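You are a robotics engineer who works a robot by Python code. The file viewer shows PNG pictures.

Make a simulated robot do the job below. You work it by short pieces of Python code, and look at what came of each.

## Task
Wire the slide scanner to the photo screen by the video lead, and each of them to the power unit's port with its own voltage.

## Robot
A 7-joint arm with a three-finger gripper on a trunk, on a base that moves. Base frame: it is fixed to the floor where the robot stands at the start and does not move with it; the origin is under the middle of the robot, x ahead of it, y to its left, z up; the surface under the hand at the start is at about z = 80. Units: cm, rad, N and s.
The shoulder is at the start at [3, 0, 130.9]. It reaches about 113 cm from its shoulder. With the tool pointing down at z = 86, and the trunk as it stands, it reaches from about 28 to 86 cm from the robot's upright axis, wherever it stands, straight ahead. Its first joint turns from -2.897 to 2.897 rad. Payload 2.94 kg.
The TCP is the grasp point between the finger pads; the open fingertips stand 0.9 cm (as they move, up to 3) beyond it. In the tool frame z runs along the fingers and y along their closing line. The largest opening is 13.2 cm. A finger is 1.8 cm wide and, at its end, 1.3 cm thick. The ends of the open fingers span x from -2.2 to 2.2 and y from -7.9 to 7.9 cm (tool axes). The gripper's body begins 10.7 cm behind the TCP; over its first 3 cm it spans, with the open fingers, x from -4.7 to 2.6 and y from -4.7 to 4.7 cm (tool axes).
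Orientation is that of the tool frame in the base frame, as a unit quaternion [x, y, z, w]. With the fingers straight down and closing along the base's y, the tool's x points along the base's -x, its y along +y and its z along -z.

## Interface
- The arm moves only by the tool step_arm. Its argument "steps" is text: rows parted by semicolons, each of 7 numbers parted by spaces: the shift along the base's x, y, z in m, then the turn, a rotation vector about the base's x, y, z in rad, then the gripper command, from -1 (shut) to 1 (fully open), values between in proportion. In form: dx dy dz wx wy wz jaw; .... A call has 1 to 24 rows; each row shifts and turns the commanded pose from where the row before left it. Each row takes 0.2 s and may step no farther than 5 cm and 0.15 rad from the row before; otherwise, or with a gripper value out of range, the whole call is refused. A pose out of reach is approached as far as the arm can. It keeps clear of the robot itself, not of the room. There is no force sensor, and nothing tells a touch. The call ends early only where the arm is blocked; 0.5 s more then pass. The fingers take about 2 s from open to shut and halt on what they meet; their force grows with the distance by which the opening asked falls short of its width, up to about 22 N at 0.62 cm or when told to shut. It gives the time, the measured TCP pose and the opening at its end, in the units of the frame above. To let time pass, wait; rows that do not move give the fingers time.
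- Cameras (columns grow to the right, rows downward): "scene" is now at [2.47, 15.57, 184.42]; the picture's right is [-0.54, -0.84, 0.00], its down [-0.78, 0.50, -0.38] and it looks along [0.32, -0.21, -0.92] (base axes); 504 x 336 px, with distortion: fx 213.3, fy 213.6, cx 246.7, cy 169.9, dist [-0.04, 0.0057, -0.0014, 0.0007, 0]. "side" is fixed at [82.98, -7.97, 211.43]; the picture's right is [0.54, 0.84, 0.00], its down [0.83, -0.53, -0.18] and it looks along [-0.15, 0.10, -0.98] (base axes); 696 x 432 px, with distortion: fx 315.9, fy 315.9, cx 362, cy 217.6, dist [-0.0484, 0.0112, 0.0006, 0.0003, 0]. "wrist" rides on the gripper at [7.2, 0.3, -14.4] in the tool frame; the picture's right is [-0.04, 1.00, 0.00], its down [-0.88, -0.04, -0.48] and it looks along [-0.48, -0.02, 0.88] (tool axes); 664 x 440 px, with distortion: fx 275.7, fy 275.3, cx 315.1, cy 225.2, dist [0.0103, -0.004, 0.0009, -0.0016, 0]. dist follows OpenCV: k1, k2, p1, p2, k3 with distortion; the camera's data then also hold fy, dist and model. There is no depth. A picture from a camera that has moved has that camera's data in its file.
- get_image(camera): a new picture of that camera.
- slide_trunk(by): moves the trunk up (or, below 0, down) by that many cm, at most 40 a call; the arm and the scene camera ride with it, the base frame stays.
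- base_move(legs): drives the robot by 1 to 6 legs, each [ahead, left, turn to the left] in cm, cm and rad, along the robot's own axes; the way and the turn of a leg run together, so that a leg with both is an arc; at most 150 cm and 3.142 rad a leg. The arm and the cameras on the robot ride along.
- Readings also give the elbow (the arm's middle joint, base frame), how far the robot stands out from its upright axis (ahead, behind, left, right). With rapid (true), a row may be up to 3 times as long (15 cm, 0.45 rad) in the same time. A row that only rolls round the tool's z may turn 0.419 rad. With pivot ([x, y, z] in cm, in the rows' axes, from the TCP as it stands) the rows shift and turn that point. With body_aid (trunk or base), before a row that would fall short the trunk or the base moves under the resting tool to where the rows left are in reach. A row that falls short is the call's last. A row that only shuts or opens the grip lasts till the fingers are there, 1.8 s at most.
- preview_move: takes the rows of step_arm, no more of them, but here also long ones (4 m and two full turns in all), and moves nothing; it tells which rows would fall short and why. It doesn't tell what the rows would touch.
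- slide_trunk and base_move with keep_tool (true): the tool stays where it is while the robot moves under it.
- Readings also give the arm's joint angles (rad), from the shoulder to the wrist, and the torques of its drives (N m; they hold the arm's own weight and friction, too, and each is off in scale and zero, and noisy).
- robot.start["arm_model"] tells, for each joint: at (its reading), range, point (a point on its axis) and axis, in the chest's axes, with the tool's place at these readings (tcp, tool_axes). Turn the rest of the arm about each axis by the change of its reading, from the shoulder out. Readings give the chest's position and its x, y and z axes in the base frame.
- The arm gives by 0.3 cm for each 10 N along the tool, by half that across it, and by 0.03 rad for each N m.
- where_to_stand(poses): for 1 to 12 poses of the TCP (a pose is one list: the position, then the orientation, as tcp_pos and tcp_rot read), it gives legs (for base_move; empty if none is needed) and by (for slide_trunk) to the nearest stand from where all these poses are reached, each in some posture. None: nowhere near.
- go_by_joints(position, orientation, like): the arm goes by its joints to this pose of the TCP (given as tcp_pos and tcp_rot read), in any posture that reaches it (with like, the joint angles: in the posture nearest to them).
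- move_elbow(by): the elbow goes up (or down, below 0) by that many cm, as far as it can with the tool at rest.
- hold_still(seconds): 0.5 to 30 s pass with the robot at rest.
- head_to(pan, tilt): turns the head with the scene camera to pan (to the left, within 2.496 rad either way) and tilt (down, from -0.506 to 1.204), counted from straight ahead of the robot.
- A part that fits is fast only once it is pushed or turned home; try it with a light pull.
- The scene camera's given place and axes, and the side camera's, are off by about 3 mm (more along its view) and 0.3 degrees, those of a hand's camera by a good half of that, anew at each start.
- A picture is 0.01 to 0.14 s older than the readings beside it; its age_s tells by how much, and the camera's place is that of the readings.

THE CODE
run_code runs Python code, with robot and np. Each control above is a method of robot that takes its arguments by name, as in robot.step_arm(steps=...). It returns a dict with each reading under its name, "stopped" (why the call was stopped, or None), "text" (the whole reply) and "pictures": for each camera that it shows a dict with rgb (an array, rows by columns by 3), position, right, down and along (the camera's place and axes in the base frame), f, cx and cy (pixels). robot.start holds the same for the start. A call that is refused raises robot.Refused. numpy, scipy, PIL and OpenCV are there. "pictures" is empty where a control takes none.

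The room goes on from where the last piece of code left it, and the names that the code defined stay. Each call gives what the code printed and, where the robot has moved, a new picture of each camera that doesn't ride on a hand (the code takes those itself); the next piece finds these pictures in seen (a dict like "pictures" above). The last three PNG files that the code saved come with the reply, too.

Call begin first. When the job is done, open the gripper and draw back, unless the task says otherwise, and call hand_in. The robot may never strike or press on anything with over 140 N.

Request:
begin()

```text
The code runs in /workdir/runs/start0.
clock: 0.0
tcp_pos: [41.16, -33.8, 110.05]
tcp_rot: [0.0, 1.0, 0.0, -0.001]
gripper_width: 13.18
joint angles: [0.728, 0.239, 0.424, 1.831, 0.002, 0.644, -0.73]
joint torques: [0.57, -24.4, -18.57, -9.85, 0.24, 0.26, -0.07]
elbow: [19.56, -14.8, 167.47]
trunk travel left (down, up): [-37.2, 16.8]
robot x, y, heading: [0.08, 0.04, -0.004]
stands out: [47.9, 27.0, 27.0, 42.7]
chest position: [0.49, -0.11, 130.88]
chest axes: [[1.0, 0.0, -0.0034], [0.0, 1.0, 0.0016], [0.0034, -0.0016, 1.0]]
head pan, tilt: [-0.572, 1.176]
at 0 s; pictures: scene, side
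```

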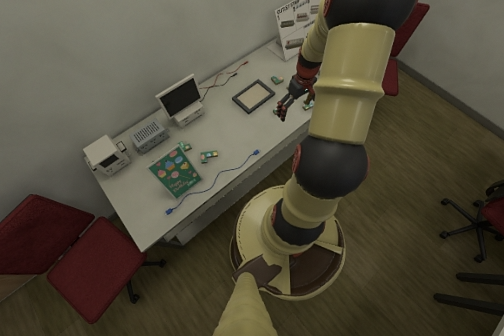

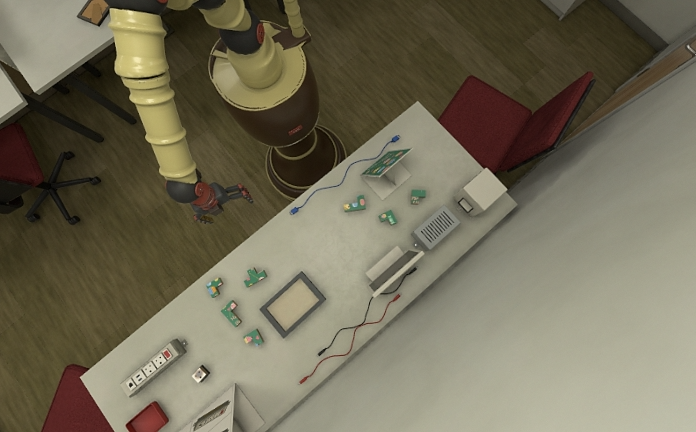

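```python
import cv2, json
from PIL import Image
print(robot.start.keys())
print(robot.start['arm_model'])
def sv(name,rgb,s=1,crop=None):
    im=rgb
    if crop: x0,y0,x1,y1=crop; im=im[y0:y1,x0:x1]
    if s!=1: im=cv2.resize(im,None,fx=s,fy=s,interpolation=cv2.INTER_CUBIC)
    Image.fromarray(im).save(name)
P={c:robot.get_image(camera=c)['pictures'][c] for c in ['scene','side','wrist']}
for c in P: print(c,{k:v for k,v in P[c].items() if k!='rgb'})
sv('a.png',P['scene']['rgb'],5,(70,40,300,250))
sv('b.png',P['side']['rgb'],4,(270,110,540,400))
sv('c.png',P['wrist']['rgb'],2)
```

```text
dict_keys(['stopped', 'text', 'clock', 'tcp_pos', 'tcp_rot', 'gripper_width', 'joint angles', 'joint torques', 'elbow', 'trunk travel left (down, up)', 'robot x, y, heading', 'stands out', 'chest position', 'chest axes', 'head pan, tilt', 'pictures', 'arm_model'])
{'at': [0.72728, 0.23963, 0.42412, 1.83102, 0.00175, 0.64455, -0.72867], 'range': [[-2.86234, 2.86234], [-1.46608, 2.05949], [-0.45379, 1.65806], [0.03491, 2.56563], [-2.86234, 2.86234], [-2.00713, 2.00713], [-3.00197, 3.00197]], 'point': [[2.61, 0.19, -17.68], [2.55, 0.21, 0.12], [6.44, -3.28, 21.86], [19.13, -14.59, 36.97], [27.58, -22.1, 28.98], [40.29, -33.38, 6.64], [40.33, -33.4, -0.36]], 'axis': [[0.0034, -0.0016, -1.0], [0.6649, 0.747, 0.001], [0.6649, 0.747, 0.001], [0.6649, 0.747, 0.001], [0.4529, -0.402, -0.7958], [0.6658, 0.7461, 0.0021], [0.0058, -0.0024, -1.0]], 'slides': [False, False, False, False, False, False, False], 'tcp': [40.45, -33.45, -20.16], 'tool_axes': [[-1.0, -0.0001, -0.0058], [-0.0001, 1.0, -0.0024], [0.0058, -0.0024, -1.0]]}
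scene {'position': array([  2.47,  15.57, 184.42]), 'right': array([-5.416e-01, -8.406e-01,  5.000e-04]), 'down': array([-0.7776,  0.5008, -0.3802]), 'along': array([ 0.3194, -0.2063, -0.9249]), 'f': 213.3, 'cx': 246.7, 'cy': 169.9, 'fy': 213.6, 'dist': array([-0.04  ,  0.0057, -0.0014,  0.0007,  0.    ]), 'model': 'radial', 'age_s': 0.104}
side {'position': array([ 82.98,  -7.97, 211.43]), 'right': array([0.5386, 0.8425, 0.    ]), 'down': array([ 0.8291, -0.5301, -0.1777]), 'along': array([-0.1497,  0.0957, -0.9841]), 'f': 315.9, 'cx': 362.0, 'cy': 217.6, 'fy': 315.9, 'dist': array([-0.0484,  0.0112,  0.0006,  0.0003,  0.    ]), 'model': 'radial', 'age_s': 0.108}
wrist {'position': array([ 33.94, -33.52, 124.51]), 'right': array([4.390e-02, 9.991e-01, 2.000e-04]), 'down': array([ 0.8787, -0.0387,  0.4758]), 'along': array([ 0.4753, -0.0207, -0.8796]), 'f': 275.7, 'cx': 315.1, 'cy': 225.2, 'fy': 275.3, 'dist': array([ 0.0103, -0.004 ,  0.0009, -0.0016,  0.    ]), 'model': 'radial', 'age_s': 0.121}
at 0 s; pictures: a.png, b.png, c.png
```

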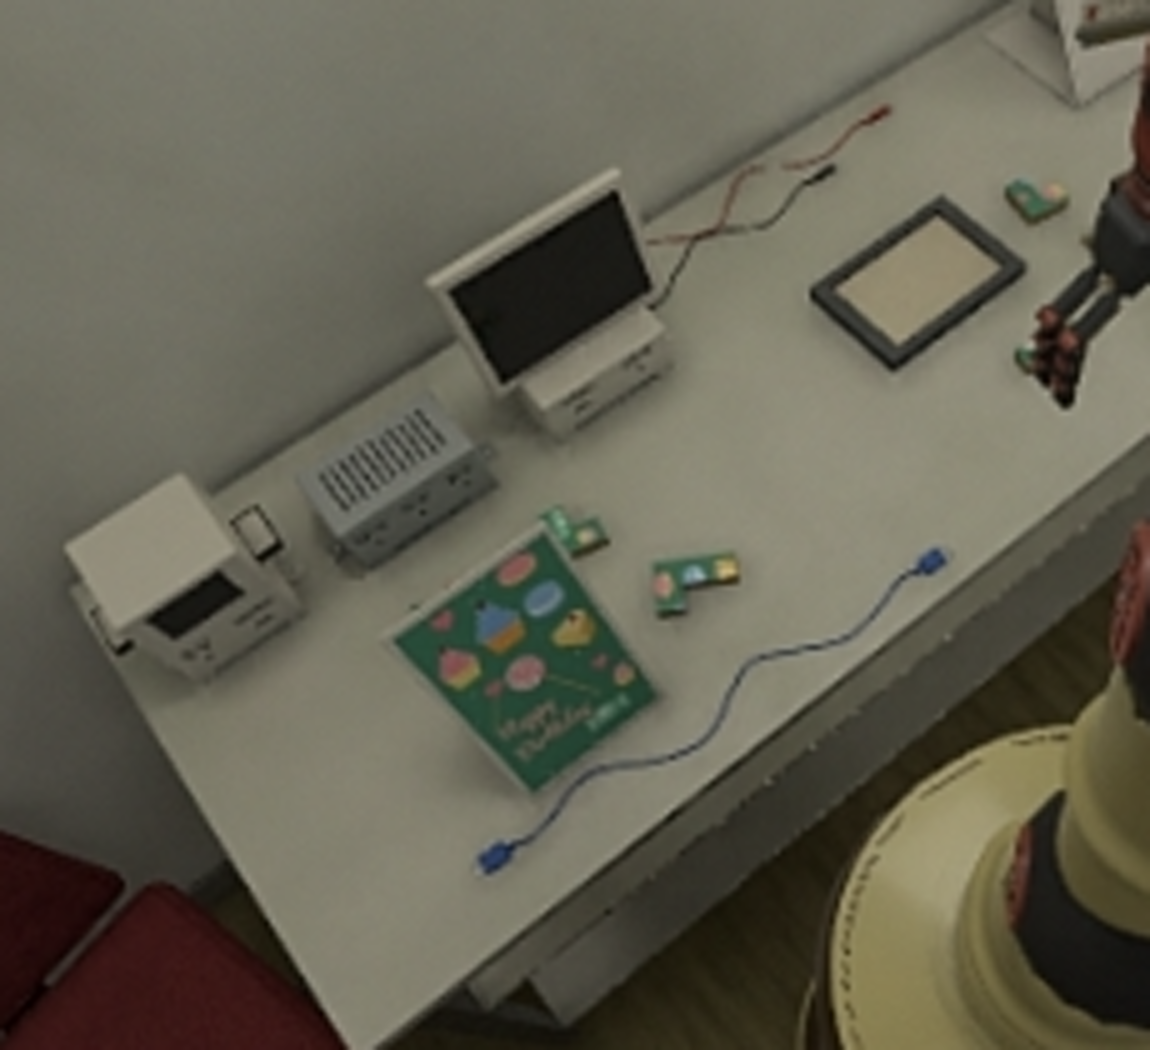

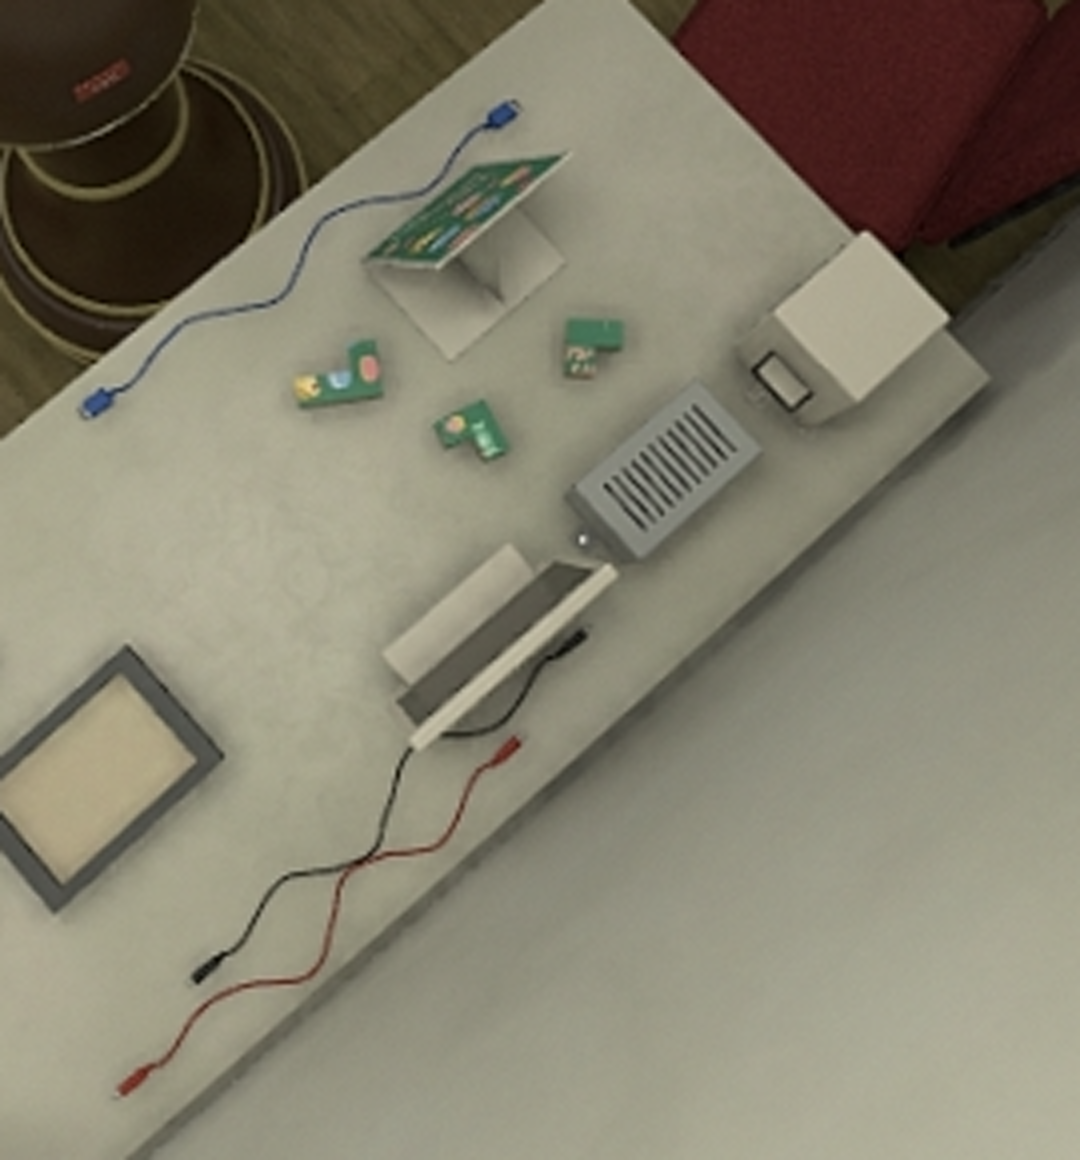

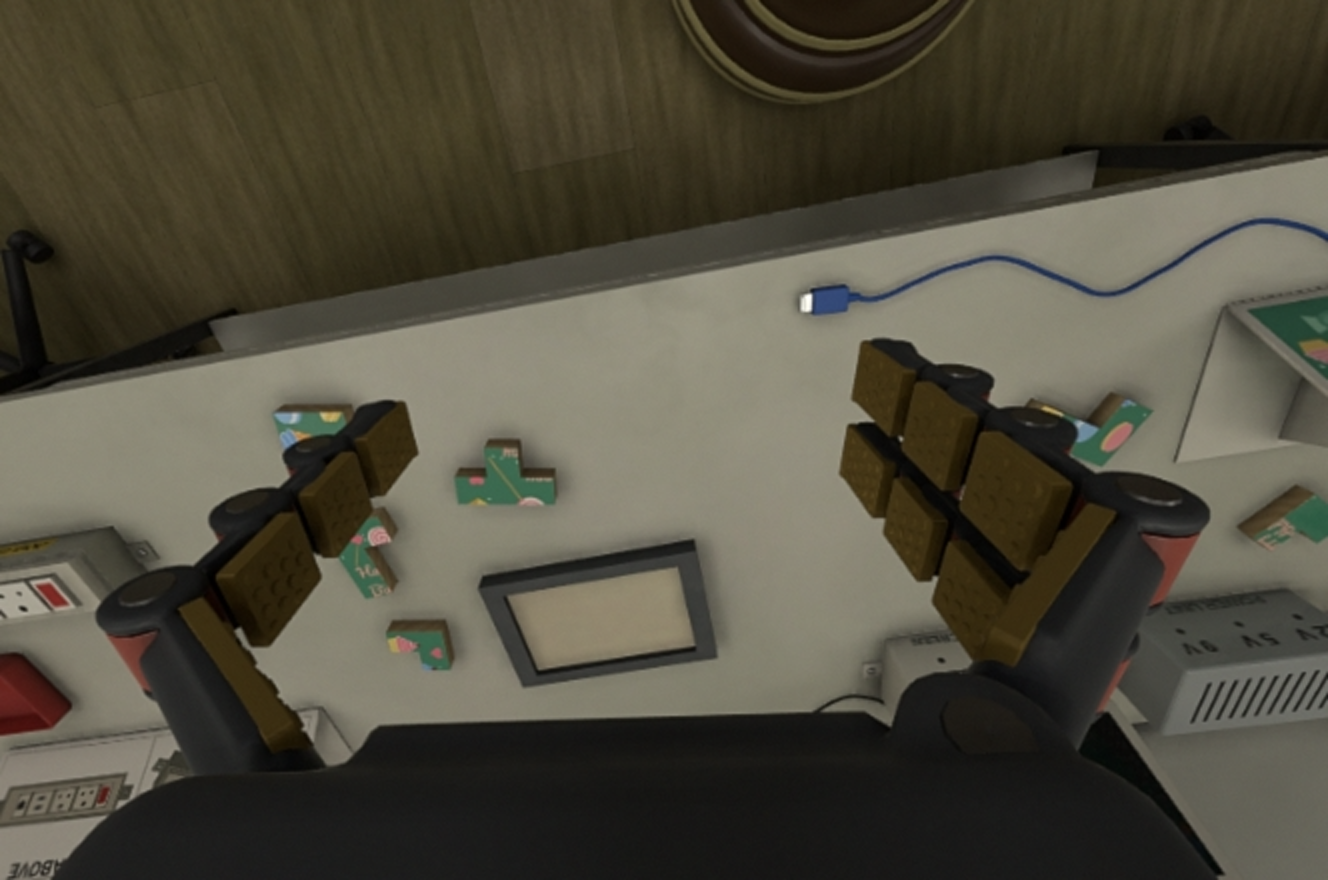

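```python
from scipy.spatial.transform import Rotation as Rot
np.set_printoptions(precision=3,suppress=True,linewidth=160)
def Kd(p): return np.array([[p['f'],0,p['cx']],[0,p.get('fy',p['f']),p['cy']],[0,0,1.]]),np.array(p['dist'],float)
def Rc(p):
    M=np.array([p['right'],p['down'],p['along']],float).T
    u,s,vt=np.linalg.svd(M); return u@vt
def ray(p,uv):
    K,d=Kd(p); n=cv2.undistortPoints(np.array(uv,float).reshape(-1,1,2),K,d).reshape(2)
    v=Rc(p)@np.array([n[0],n[1],1]); return np.array(p['position'],float),v/np.linalg.norm(v)
def onz(p,uv,z):
    o,v=ray(p,uv); return o+v*(z-o[2])/v[2]
def onplane(p,uv,p0,n):
    o,v=ray(p,uv); return o+v*((np.array(p0)-o)@n)/(v@n)
def proj(p,X):
    K,d=Kd(p); X=np.array(X,float).reshape(-1,3); Y=(X-p['position'])@Rc(p)
    return cv2.projectPoints(Y,np.zeros(3),np.zeros(3),K,d)[0].reshape(-1,2)
def tri(obs):
    A=np.zeros((3,3));b=np.zeros(3);L=[]
    for p,uv in obs:
        o,v=ray(p,uv);M=np.eye(3)-np.outer(v,v);A+=M;b+=M@o;L.append((o,M))
    X=np.linalg.solve(A,b); return X,[round(float(np.linalg.norm(M@(X-o))),3) for o,M in L]
def ortho(p,z,x0,x1,y0,y1,s=10):
    xs=np.arange(x1,x0,-1/s); ys=np.arange(y1,y0,-1/s)
    Y,X=np.meshgrid(ys,xs); pts=np.stack([X,Y,np.full_like(X,z)],-1).reshape(-1,3)
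    uv=proj(p,pts).reshape(X.shape+(2,)).astype(np.float32)
    im=cv2.remap(p['rgb'],uv[...,0],uv[...,1],cv2.INTER_CUBIC).copy()
    for x in range(int(np.ceil(x0/10))*10,int(x1)+1,10):
        r=int((x1-x)*s); cv2.line(im,(0,r),(12,r),(255,255,0),1); cv2.putText(im,str(x),(14,r+4),0,0.45,(255,255,0),1)
    for y in range(int(np.ceil(y0/10))*10,int(y1)+1,10):
        c=int((y1-y)*s); cv2.line(im,(c,0),(c,12),(255,255,0),1); cv2.putText(im,str(y),(c-10,26),0,0.45,(255,255,0),1)
        for x in range(int(np.ceil(x0/10))*10,int(x1)+1,10): cv2.circle(im,(c,int((x1-x)*s)),1,(255,255,0),-1)
    return im
P0=P
sv('a.png',ortho(P['side'],80,15,110,-90,70,9))
def sb(u,v): return (270+(u+.5)/4-.5,110+(v+.5)/4-.5)
def sa(u,v): return (70+(u+.5)/5-.5,40+(v+.5)/5-.5)
print(tri([(P['side'],sb(97,403)),(P['scene'],sa(930,562)),(P['wrist'],(829/2,299/2))]))
print(tri([(P['side'],sb(503,115)),(P['scene'],sa(494,858))]))
print(tri([(P['side'],sb(134,1080)),(P['scene'],sa(877,116))]))
print(tri([(P['side'],sb(207,968)),(P['scene'],sa(822,175))]))
print('card top',tri([(P['side'],sb(572,153)),(P['scene'],sa(385,636))]),tri([(P['side'],sb(440,268)),(P['scene'],sa(540,522))]))
print('screen top',tri([(P['side'],sb(612,568)),(P['scene'],sa(430,283))]),tri([(P['side'],sb(415,745)),(P['scene'],sa(617,173))]))
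print('scanner top',tri([(P['side'],sb(866,232)),(P['scene'],sa(123,628))]),tri([(P['side'],sb(775,316)),(P['scene'],sa(237,556))]),tri([(P['side'],sb(948,317)),(P['scene'],sa(66,548))]))
print('psu top',tri([(P['side'],sb(700,380)),(P['scene'],sa(335,537))]),tri([(P['side'],sb(574,484)),(P['scene'],sa(473,445))]))
```

```text
(array([ 44.86 , -17.865,  79.752]), [0.208, 0.222, 0.187])
(array([40.865, 36.631, 80.132]), [0.079, 0.079])
(array([104.991, -49.326,  79.589]), [0.16, 0.16])
(array([ 99.873, -37.617,  79.571]), [0.273, 0.273])
card top (array([ 54.598,  32.044, 102.814]), [0.071, 0.071]) (array([ 57.296,  16.068, 102.753]), [0.109, 0.109])
screen top (array([ 87.68 ,  13.779, 102.522]), [0.019, 0.019]) (array([ 91.067,  -8.488, 101.867]), [0.079, 0.079])
scanner top (array([74.545, 54.829, 94.243]), [0.215, 0.215]) (array([76.577, 42.94 , 93.229]), [0.046, 0.046]) (array([85.779, 56.681, 94.435]), [0.077, 0.077])
psu top (array([77.595, 35.051, 87.597]), [0.085, 0.085]) (array([79.485, 18.222, 88.245]), [0.056, 0.056])
at 0 s; pictures: a.png
```

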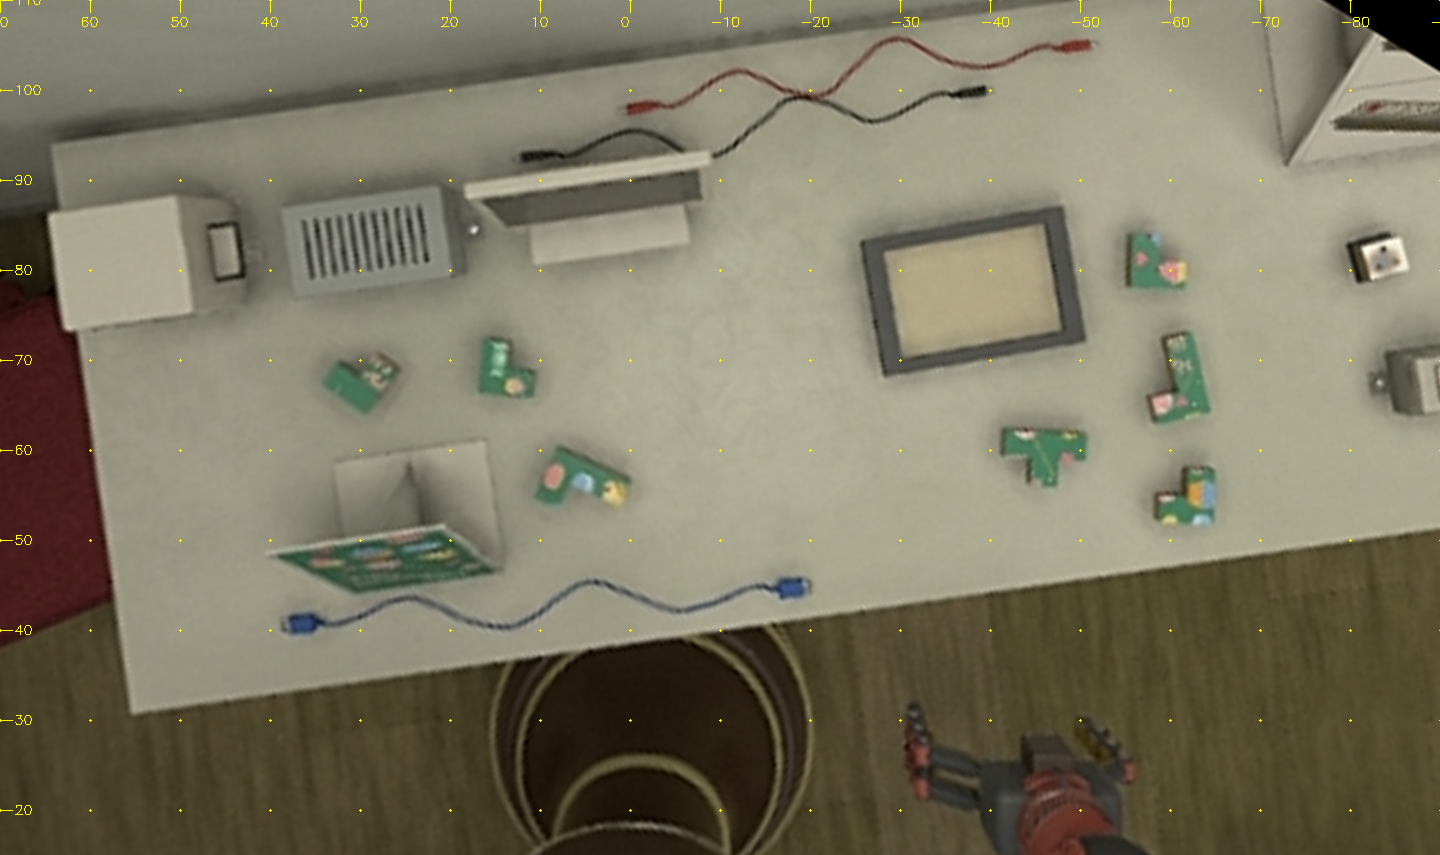

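```python
S={'r':robot.start,'jaw':1.0}
TH=np.radians(7.8)
def pose():
    r=S['r']; return np.array(r['tcp_pos'],float),Rot.from_quat(r['tcp_rot'])
def upd(r):
    if 'tcp_pos' in r: S['r']=r
    if r.get('stopped'): print('STOPPED:',r['stopped'])
    return r
RD=Rot.from_quat([0,1,0,0])
def ori(yaw=0,tilt=0,roll=0):
    # yaw: heading (deg) of tool -x ; tilt: fingers lean ahead (deg); roll about heading
    return Rot.from_euler('z',yaw,degrees=True)*Rot.from_euler('x',roll,degrees=True)*Rot.from_euler('y',-tilt,degrees=True)*RD
def mkrows(p0,R0,p1,R1,jaw,step=4.0,rs=0.12):
    d=np.array(p1,float)-p0; w=(R1*R0.inv()).as_rotvec()
    n=int(max(1,np.ceil(np.linalg.norm(d)/step),np.ceil(np.linalg.norm(w)/rs)))
    return [list(d/100/n)+list(w/n)+[jaw]]*n
def txt(rows): return '; '.join(' '.join('%.6f'%x for x in r) for r in rows)
def run(rows,**k):
    for i in range(0,len(rows),24):
        r=upd(robot.step_arm(steps=txt(rows[i:i+24]),**k))
        if r.get('stopped'): break
    return r
def st():
    r=S['r']; p,R=pose(); e=(R*RD.inv()).as_euler('yxz',degrees=True)
    print('t',r['clock'],'tcp',p,'yaw/tilt/roll',np.array([e[2],-e[0],e[1]]),'w',r['gripper_width'],'q',r['joint angles'],'elbow',r['elbow'],'base',r['robot x, y, heading'],'trunk',r['trunk travel left (down, up)'])
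def go(p=None,R=None,jaw=None,step=4.0,rs=0.12,show=True,**k):
    p0,R0=pose()
    if jaw is not None: S['jaw']=jaw
    r=run(mkrows(p0,R0,p0 if p is None else p,R0 if R is None else R,S['jaw'],step,rs),**k)
    if show: st()
    return r
def prev(p,R):
    p0,R0=pose(); r=robot.preview_move(steps=txt(mkrows(p0,R0,p,R,S['jaw'],40,1.0))); print(r['text'])
def pic(c='wrist'):
    r=robot.get_image(camera=c); p=r['pictures'][c]; p['tcp']=pose(); return p
def up(im): return im[::-1,::-1].copy()
prev([58,-3,108],ori(8,15))
r=go([58,-3,108],ori(8,15))
print(r['text'])
W1=pic(); sv('a.png',W1['rgb'],2)
```

```text
every row is in reach
t 3.0 tcp [ 58.12  -3.05 108.07] yaw/tilt/roll [ 8.092 15.202 -0.039] w 13.18 q [0.087, 0.204, 0.506, 1.868, 0.204, 0.307, -0.415] elbow [25.3, -2.01, 167.2] base [0.08, 0.04, -0.004] trunk [-37.2, 16.8]
clock: 3.0
tcp_pos: [58.12, -3.05, 108.07]
tcp_rot: [-0.07, 0.989, 0.009, 0.132]
gripper_width: 13.18
joint angles: [0.087, 0.204, 0.506, 1.868, 0.204, 0.307, -0.415]
joint torques: [0.78, -24.18, -18.66, -9.39, 0.4, -0.33, -0.07]
elbow: [25.3, -2.01, 167.2]
joints allow a turn about the tool's z of: [3.316, -2.618]
trunk travel left (down, up): [-37.2, 16.8]
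robot x, y, heading: [0.08, 0.04, -0.004]
stands out: [60.3, 27.0, 27.2, 27.0]
chest position: [0.63, 0.02, 130.66]
chest axes: [[1.0, 0.0001, -0.0043], [-0.0001, 1.0, -0.0006], [0.0043, 0.0006, 1.0]]
head pan, tilt: [-0.572, 1.176]
at 3 s; pictures: scene, side, a.png
```

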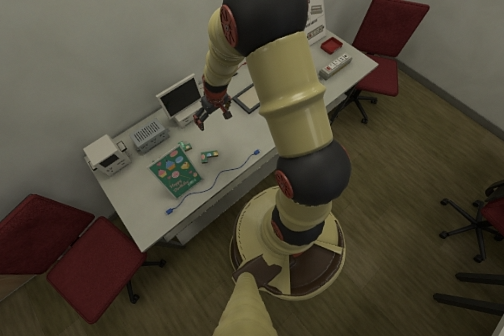

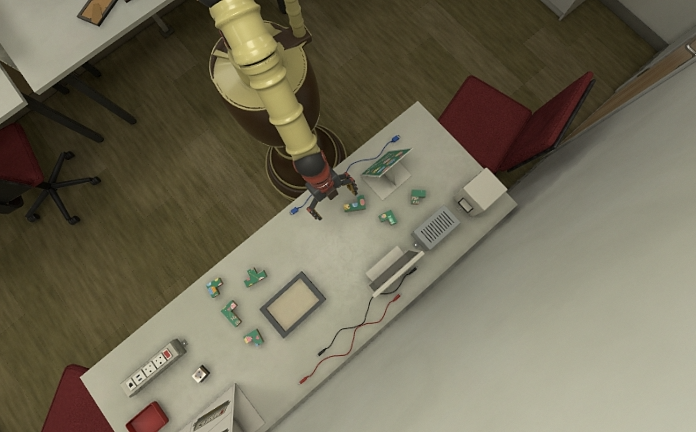

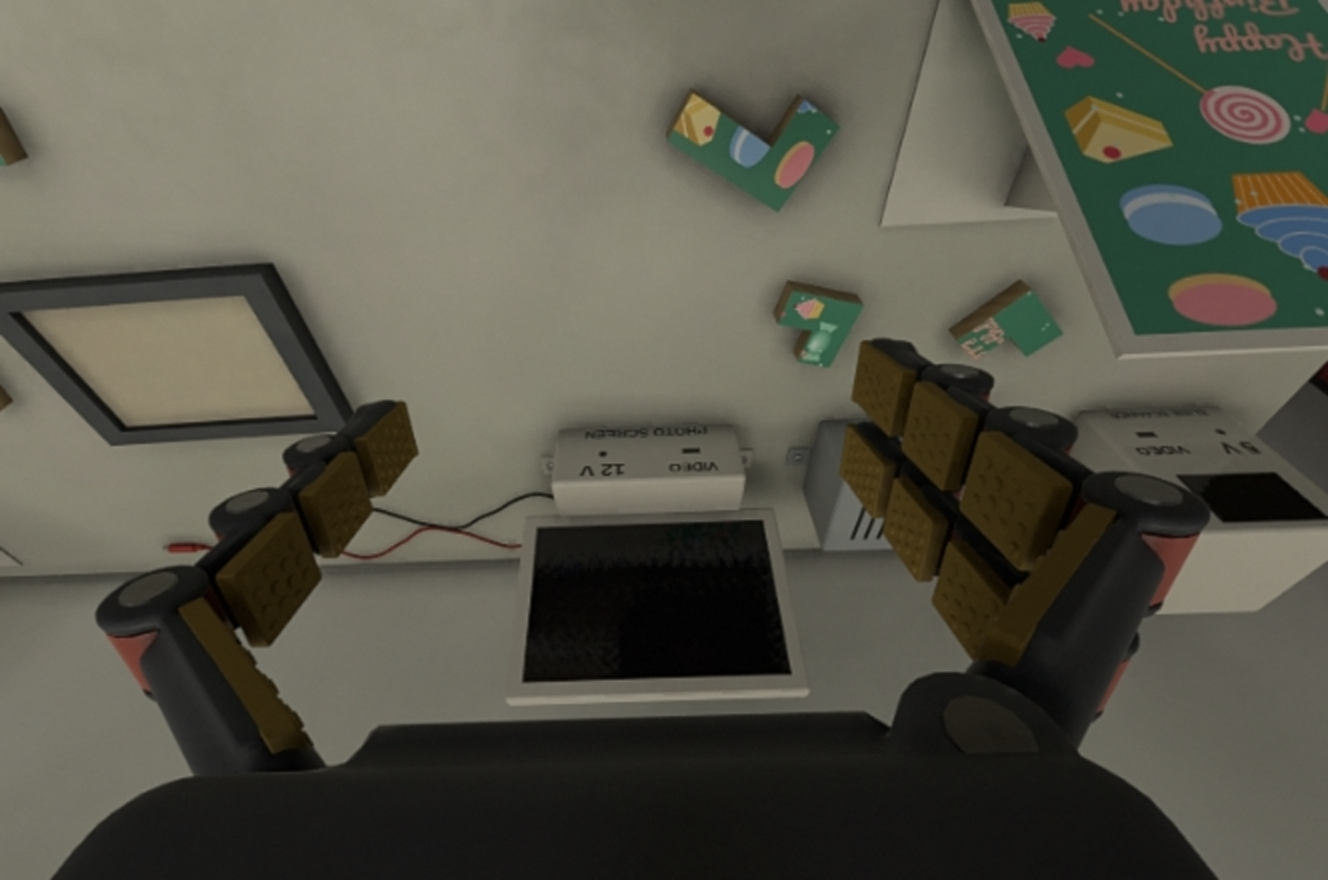

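```python
go([68,-4,96],ori(8,20))
W2=pic()
go([72,-1,87],ori(8,25))
W3=pic()
sv('a.png',up(W2['rgb']),2); sv('b.png',up(W3['rgb']),2)
```

```text
t 4.4 tcp [67.49 -3.77 96.3 ] yaw/tilt/roll [ 7.879 19.722 -0.206] w 13.18 q [0.091, 0.476, 0.656, 1.524, 0.489, 0.162, -0.7] elbow [35.11, -2.95, 156.63] base [0.08, 0.04, -0.004] trunk [-37.2, 16.8]
t 5.7 tcp [72.26 -1.41 86.74] yaw/tilt/roll [ 8.145 25.133  0.181] w 13.18 q [0.052, 0.527, 1.077, 1.025, 0.829, 0.117, -1.002] elbow [36.35, -1.79, 145.3] base [0.08, 0.04, -0.004] trunk [-37.2, 16.8]
at 6 s; pictures: scene, side, a.png, b.png
```

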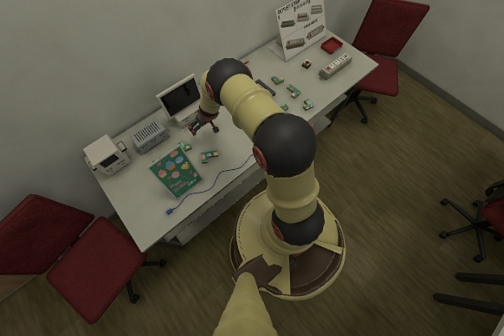

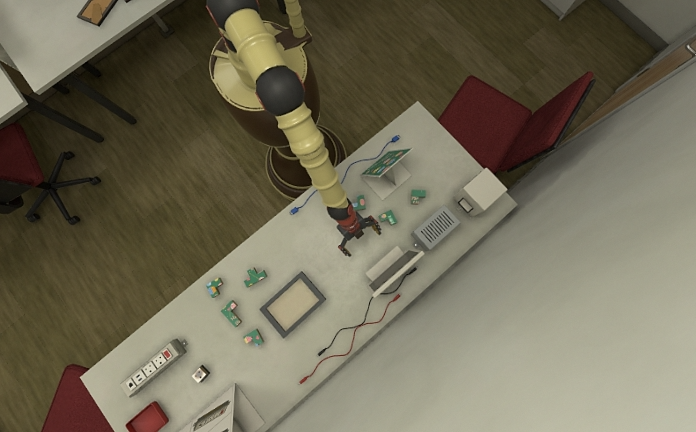

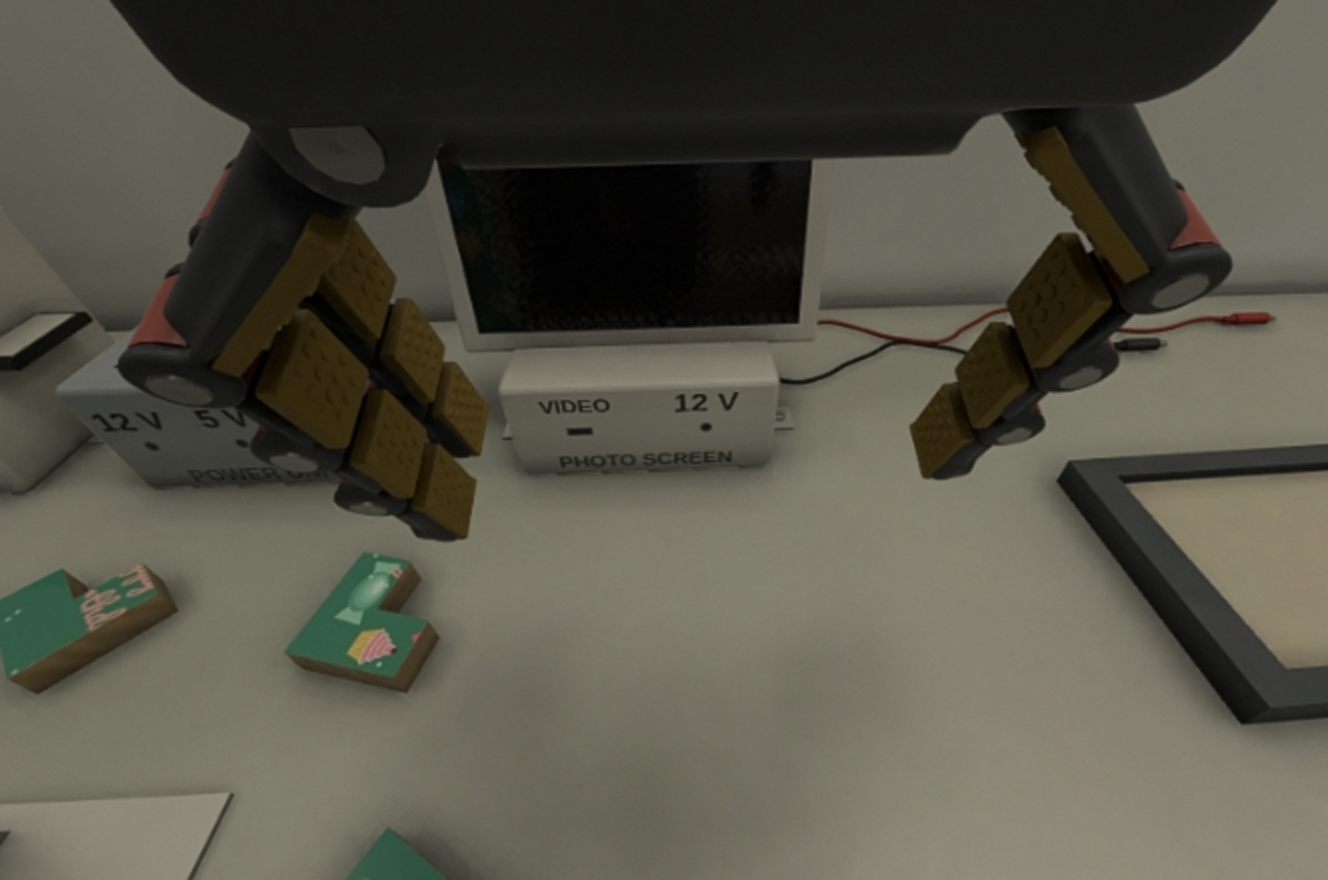

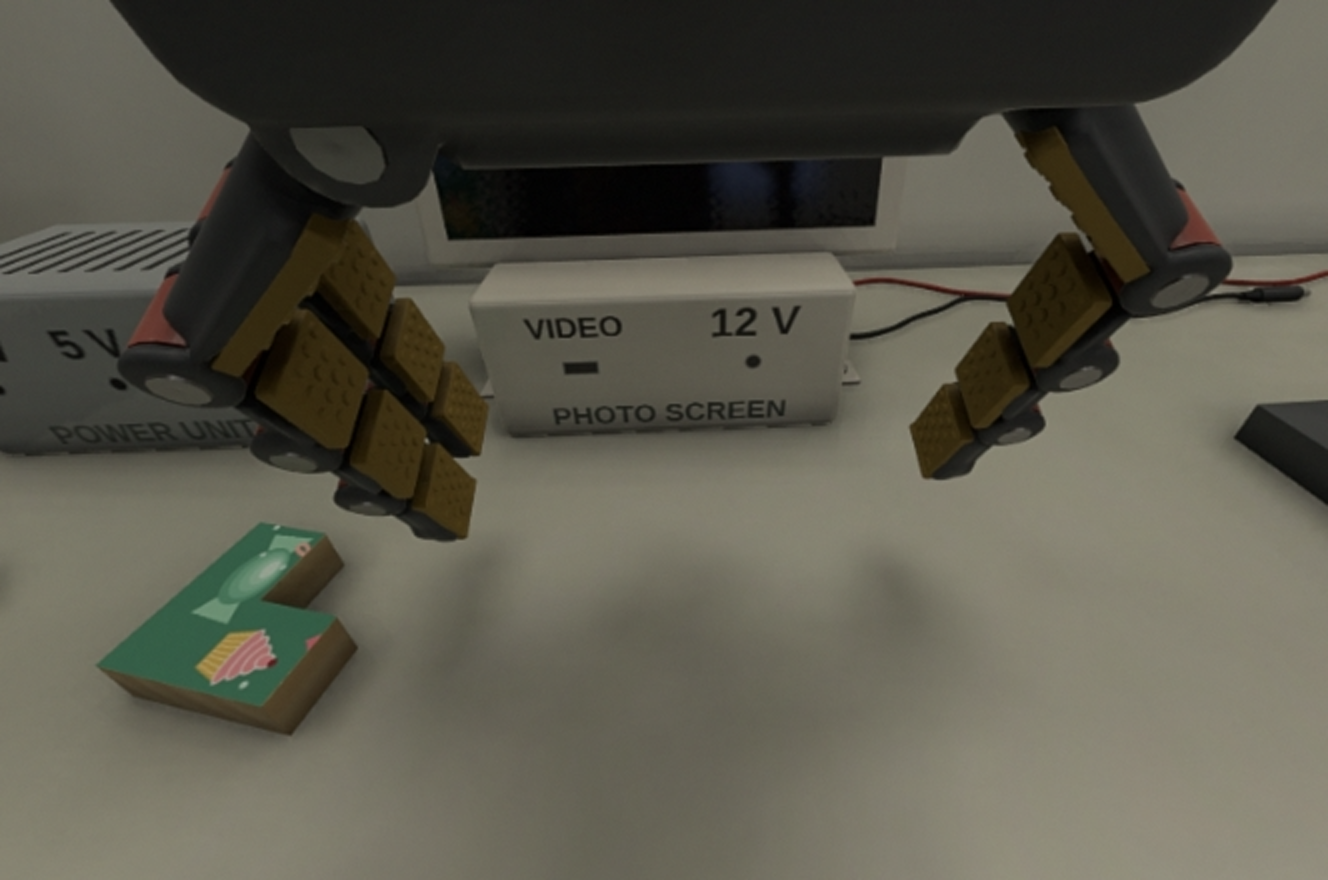

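```python
def ub(u,v,s=2): return (663-((u+.5)/s-.5),439-((v+.5)/s-.5))   # from upright xs picture to raw px
def blob(p,uv,rad=8):
    g=p['rgb'].astype(float).mean(2); u,v=int(round(uv[0])),int(round(uv[1]))
    w=g[v-rad:v+rad+1,u-rad-5:u+rad+6]
    bg=np.percentile(w,70); sm=cv2.GaussianBlur(w,(0,0),0.8)
    yy,xx=np.mgrid[:w.shape[0],:w.shape[1]]
    c=sm+0.6*np.hypot(xx-rad-5,yy-rad)**1.5; iy,ix=np.unravel_index(np.argmin(c),c.shape); lo=sm[iy,ix]
    n,lab=cv2.connectedComponents((sm<(bg+lo)/2).astype(np.uint8)); m=cv2.dilate((lab==lab[iy,ix]).astype(np.uint8),np.ones((3,3)))>0
    wt=np.clip((bg-w)/(bg-lo),0,1)*m
    return np.array([(wt*xx).sum()/wt.sum()+u-rad-5,(wt*yy).sum()/wt.sum()+v-rad]),wt.sum()
def settle(t=0.5): return upd(robot.hold_still(seconds=t))
settle(); st(); W3=pic()
OB={'sv':[],'s12':[]}
for W,a,b in [(W1,(691/2,451/2),(603/2,454/2)),(W3,ub(581,368),ub(753,361))]:
    for k,uv in (('sv',a),('s12',b)):
        c,ar=blob(W,uv); OB[k].append((W,c)); print(k,c,ar)
for k in OB: print(k,tri(OB[k]))
upd(robot.slide_trunk(by=-15,keep_tool=True)); st()
```

```text
t 6.2 tcp [72.37 -1.24 86.85] yaw/tilt/roll [ 8.288 25.276  0.258] w 13.18 q [0.054, 0.525, 1.08, 1.019, 0.831, 0.119, -1.005] elbow [36.35, -1.79, 145.3] base [0.08, 0.04, -0.004] trunk [-37.2, 16.8]
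sv [345.112 224.885] 23.678357382812457
s12 [301.007 226.501] 10.272639615566646
sv [373.307 255.059] 96.540231555219
s12 [286.877 258.105] 39.07049342931626
sv (array([81.164,  5.214, 83.827]), [0.017, 0.017])
s12 (array([82.302, -2.746, 83.804]), [0.004, 0.004])
t 8.0 tcp [72.36 -1.2  86.9 ] yaw/tilt/roll [ 8.288 25.276  0.258] w 13.18 q [0.052, 0.525, 1.079, 1.021, 0.831, 0.117, -1.004] elbow [36.35, -1.79, 145.3] base [0.08, 0.04, -0.004] trunk [-37.2, 16.8]
at 8 s; pictures: scene, side
```

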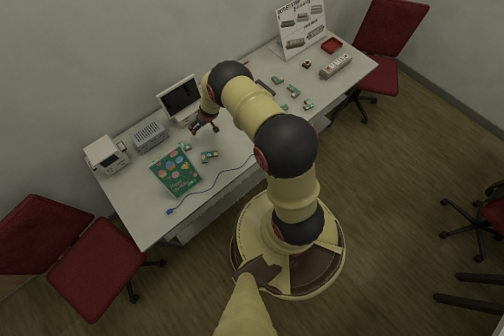

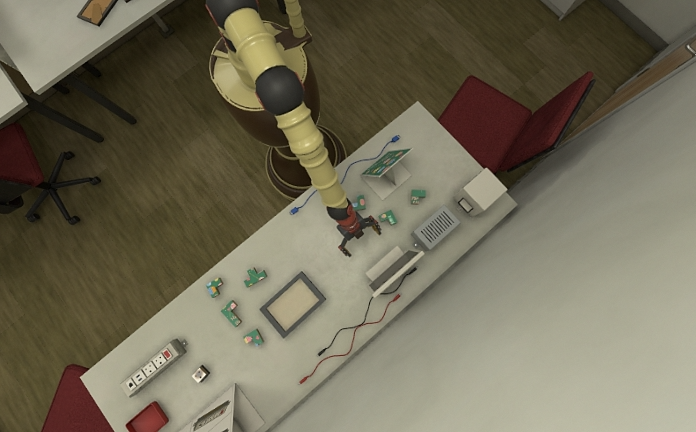

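```python
print(S['r']['text'])
```

```text
clock: 8.0
tcp_pos: [72.36, -1.2, 86.9]
tcp_rot: [-0.07, 0.973, 0.018, 0.218]
gripper_width: 13.18
joint angles: [0.052, 0.525, 1.079, 1.021, 0.831, 0.117, -1.004]
joint torques: [0.5, -32.46, -20.96, -9.55, 0.38, -0.25, -0.02]
elbow: [36.35, -1.79, 145.3]
out of reach, approached as far as the arm can: row 1
trunk travel left (down, up): [-37.2, 16.8]
robot x, y, heading: [0.08, 0.04, -0.004]
stands out: [74.6, 27.0, 27.2, 27.0]
chest position: [0.73, 0.17, 130.77]
chest axes: [[1.0, 0.0, -0.0056], [0.0, 1.0, -0.0007], [0.0056, 0.0007, 1.0]]
head pan, tilt: [-0.572, 1.176]
at 8 s; pictures: none, as the robot has not moved
```

```python
def upd(r):
    if 'tcp_pos' in r: S['r']=r
    if r.get('stopped'): print('STOPPED:',r['stopped'])
    for l in r['text'].split('\n'):
        if any(w in l for w in ('reach','block','short','bump','stopp')): print('!!',l)
    return r
go([64,-3,108],ori(8,5))
upd(robot.slide_trunk(by=-20,keep_tool=True)); st()
print(S['r']['text'])
```

```text
t 9.7 tcp [ 63.85  -3.33 107.93] yaw/tilt/roll [ 8.033  5.393 -0.149] w 13.18 q [0.065, 0.461, 0.305, 1.682, 0.031, 0.597, -0.23] elbow [31.53, -1.48, 164.21] base [0.08, 0.04, -0.004] trunk [-37.2, 16.8]
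t 13.2 tcp [ 63.9   -3.32 107.94] yaw/tilt/roll [ 7.912  5.16  -0.127] w 13.18 q [0.065, 0.272, 0.19, 1.599, 0.021, 0.99, -0.215] elbow [22.55, -1.12, 151.14] base [0.08, 0.04, -0.004] trunk [-17.2, 36.8]
clock: 13.2
tcp_pos: [63.9, -3.32, 107.94]
tcp_rot: [-0.069, 0.997, 0.002, 0.045]
gripper_width: 13.18
joint angles: [0.065, 0.272, 0.19, 1.599, 0.021, 0.99, -0.215]
joint torques: [0.57, -26.45, -20.33, -14.01, 0.37, -0.01, -0.06]
elbow: [22.55, -1.12, 151.14]
trunk travel left (down, up): [-17.2, 36.8]
robot x, y, heading: [0.08, 0.04, -0.004]
stands out: [67.8, 27.0, 27.2, 27.0]
chest position: [0.58, 0.16, 111.01]
chest axes: [[1.0, 0.0, -0.0046], [0.0, 1.0, -0.0007], [0.0046, 0.0007, 1.0]]
head pan, tilt: [-0.572, 1.176]
at 13 s; pictures: scene, side
```

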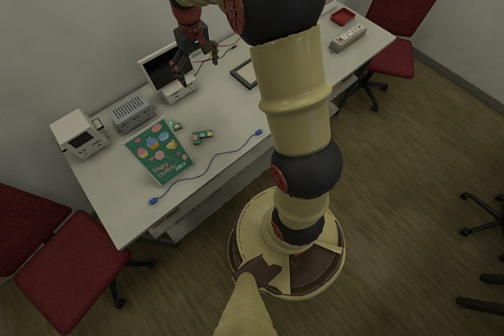

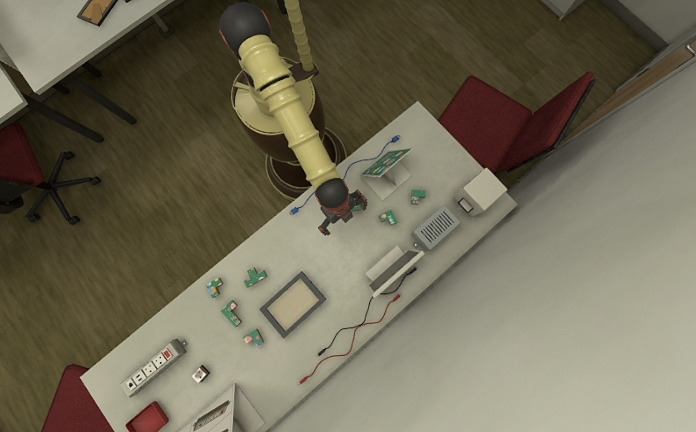

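```python
def jw(w): return float(np.clip(w/13.2*2-1,-1,1))
def grip(j,n=1):
    S['jaw']=j
    r=run([[0,0,0,0,0,0,j]]*n); settle(0.5); print('width',S['r']['gripper_width']); return r
def goto(p=None,R=None,tol=0.06,**k):
    p0,R0=pose(); p=p0 if p is None else np.array(p,float); R=R0 if R is None else R
    r=go(p,R,show=False,**k)
    if r.get('stopped'): st(); return r
    settle()
    p1,R1=pose()
    if 0.12<np.linalg.norm(p1-p)<1.5 or 0.006<(R*R1.inv()).magnitude()<0.05:
        r=go(p,R,show=False); settle()
    st(); return r
goto([64,-8,100],ori(8,0))
G={}
ims=[]
for w in (5,3,1.5,0):
    grip(jw(w),2); G[w]=pic(); ims.append(up(G[w]['rgb'])[40:400,170:530])
sv('a.png',np.vstack([np.hstack(ims[:2]),np.hstack(ims[2:])]),2)
sc=pic('scene'); si=pic('side')
def around(p,X,h=40,s=6):
    u,v=proj(p,X)[0]; u=int(round(u));v=int(round(v))
    pad=cv2.copyMakeBorder(p['rgb'],200,200,200,200,cv2.BORDER_CONSTANT)
    return cv2.resize(pad[v-h+200:v+h+200,u-h+200:u+h+200],None,fx=s,fy=s,interpolation=cv2.INTER_CUBIC)
sv('b.png',np.hstack([around(sc,pose()[0]+[0,0,8],50,7),around(si,pose()[0]+[0,0,8],50,7)]))
```

```text
t 16.7 tcp [ 63.92  -7.98 100.05] yaw/tilt/roll [8.024 0.024 0.343] w 13.18 q [0.136, 0.384, 0.236, 1.562, 0.007, 0.956, -0.281] elbow [27.34, -3.55, 147.79] base [0.08, 0.04, -0.004] trunk [-17.2, 36.8]
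width 5.01
width 3.04
width 1.5
width 0.03
at 25 s; pictures: scene, side, a.png, b.png
```

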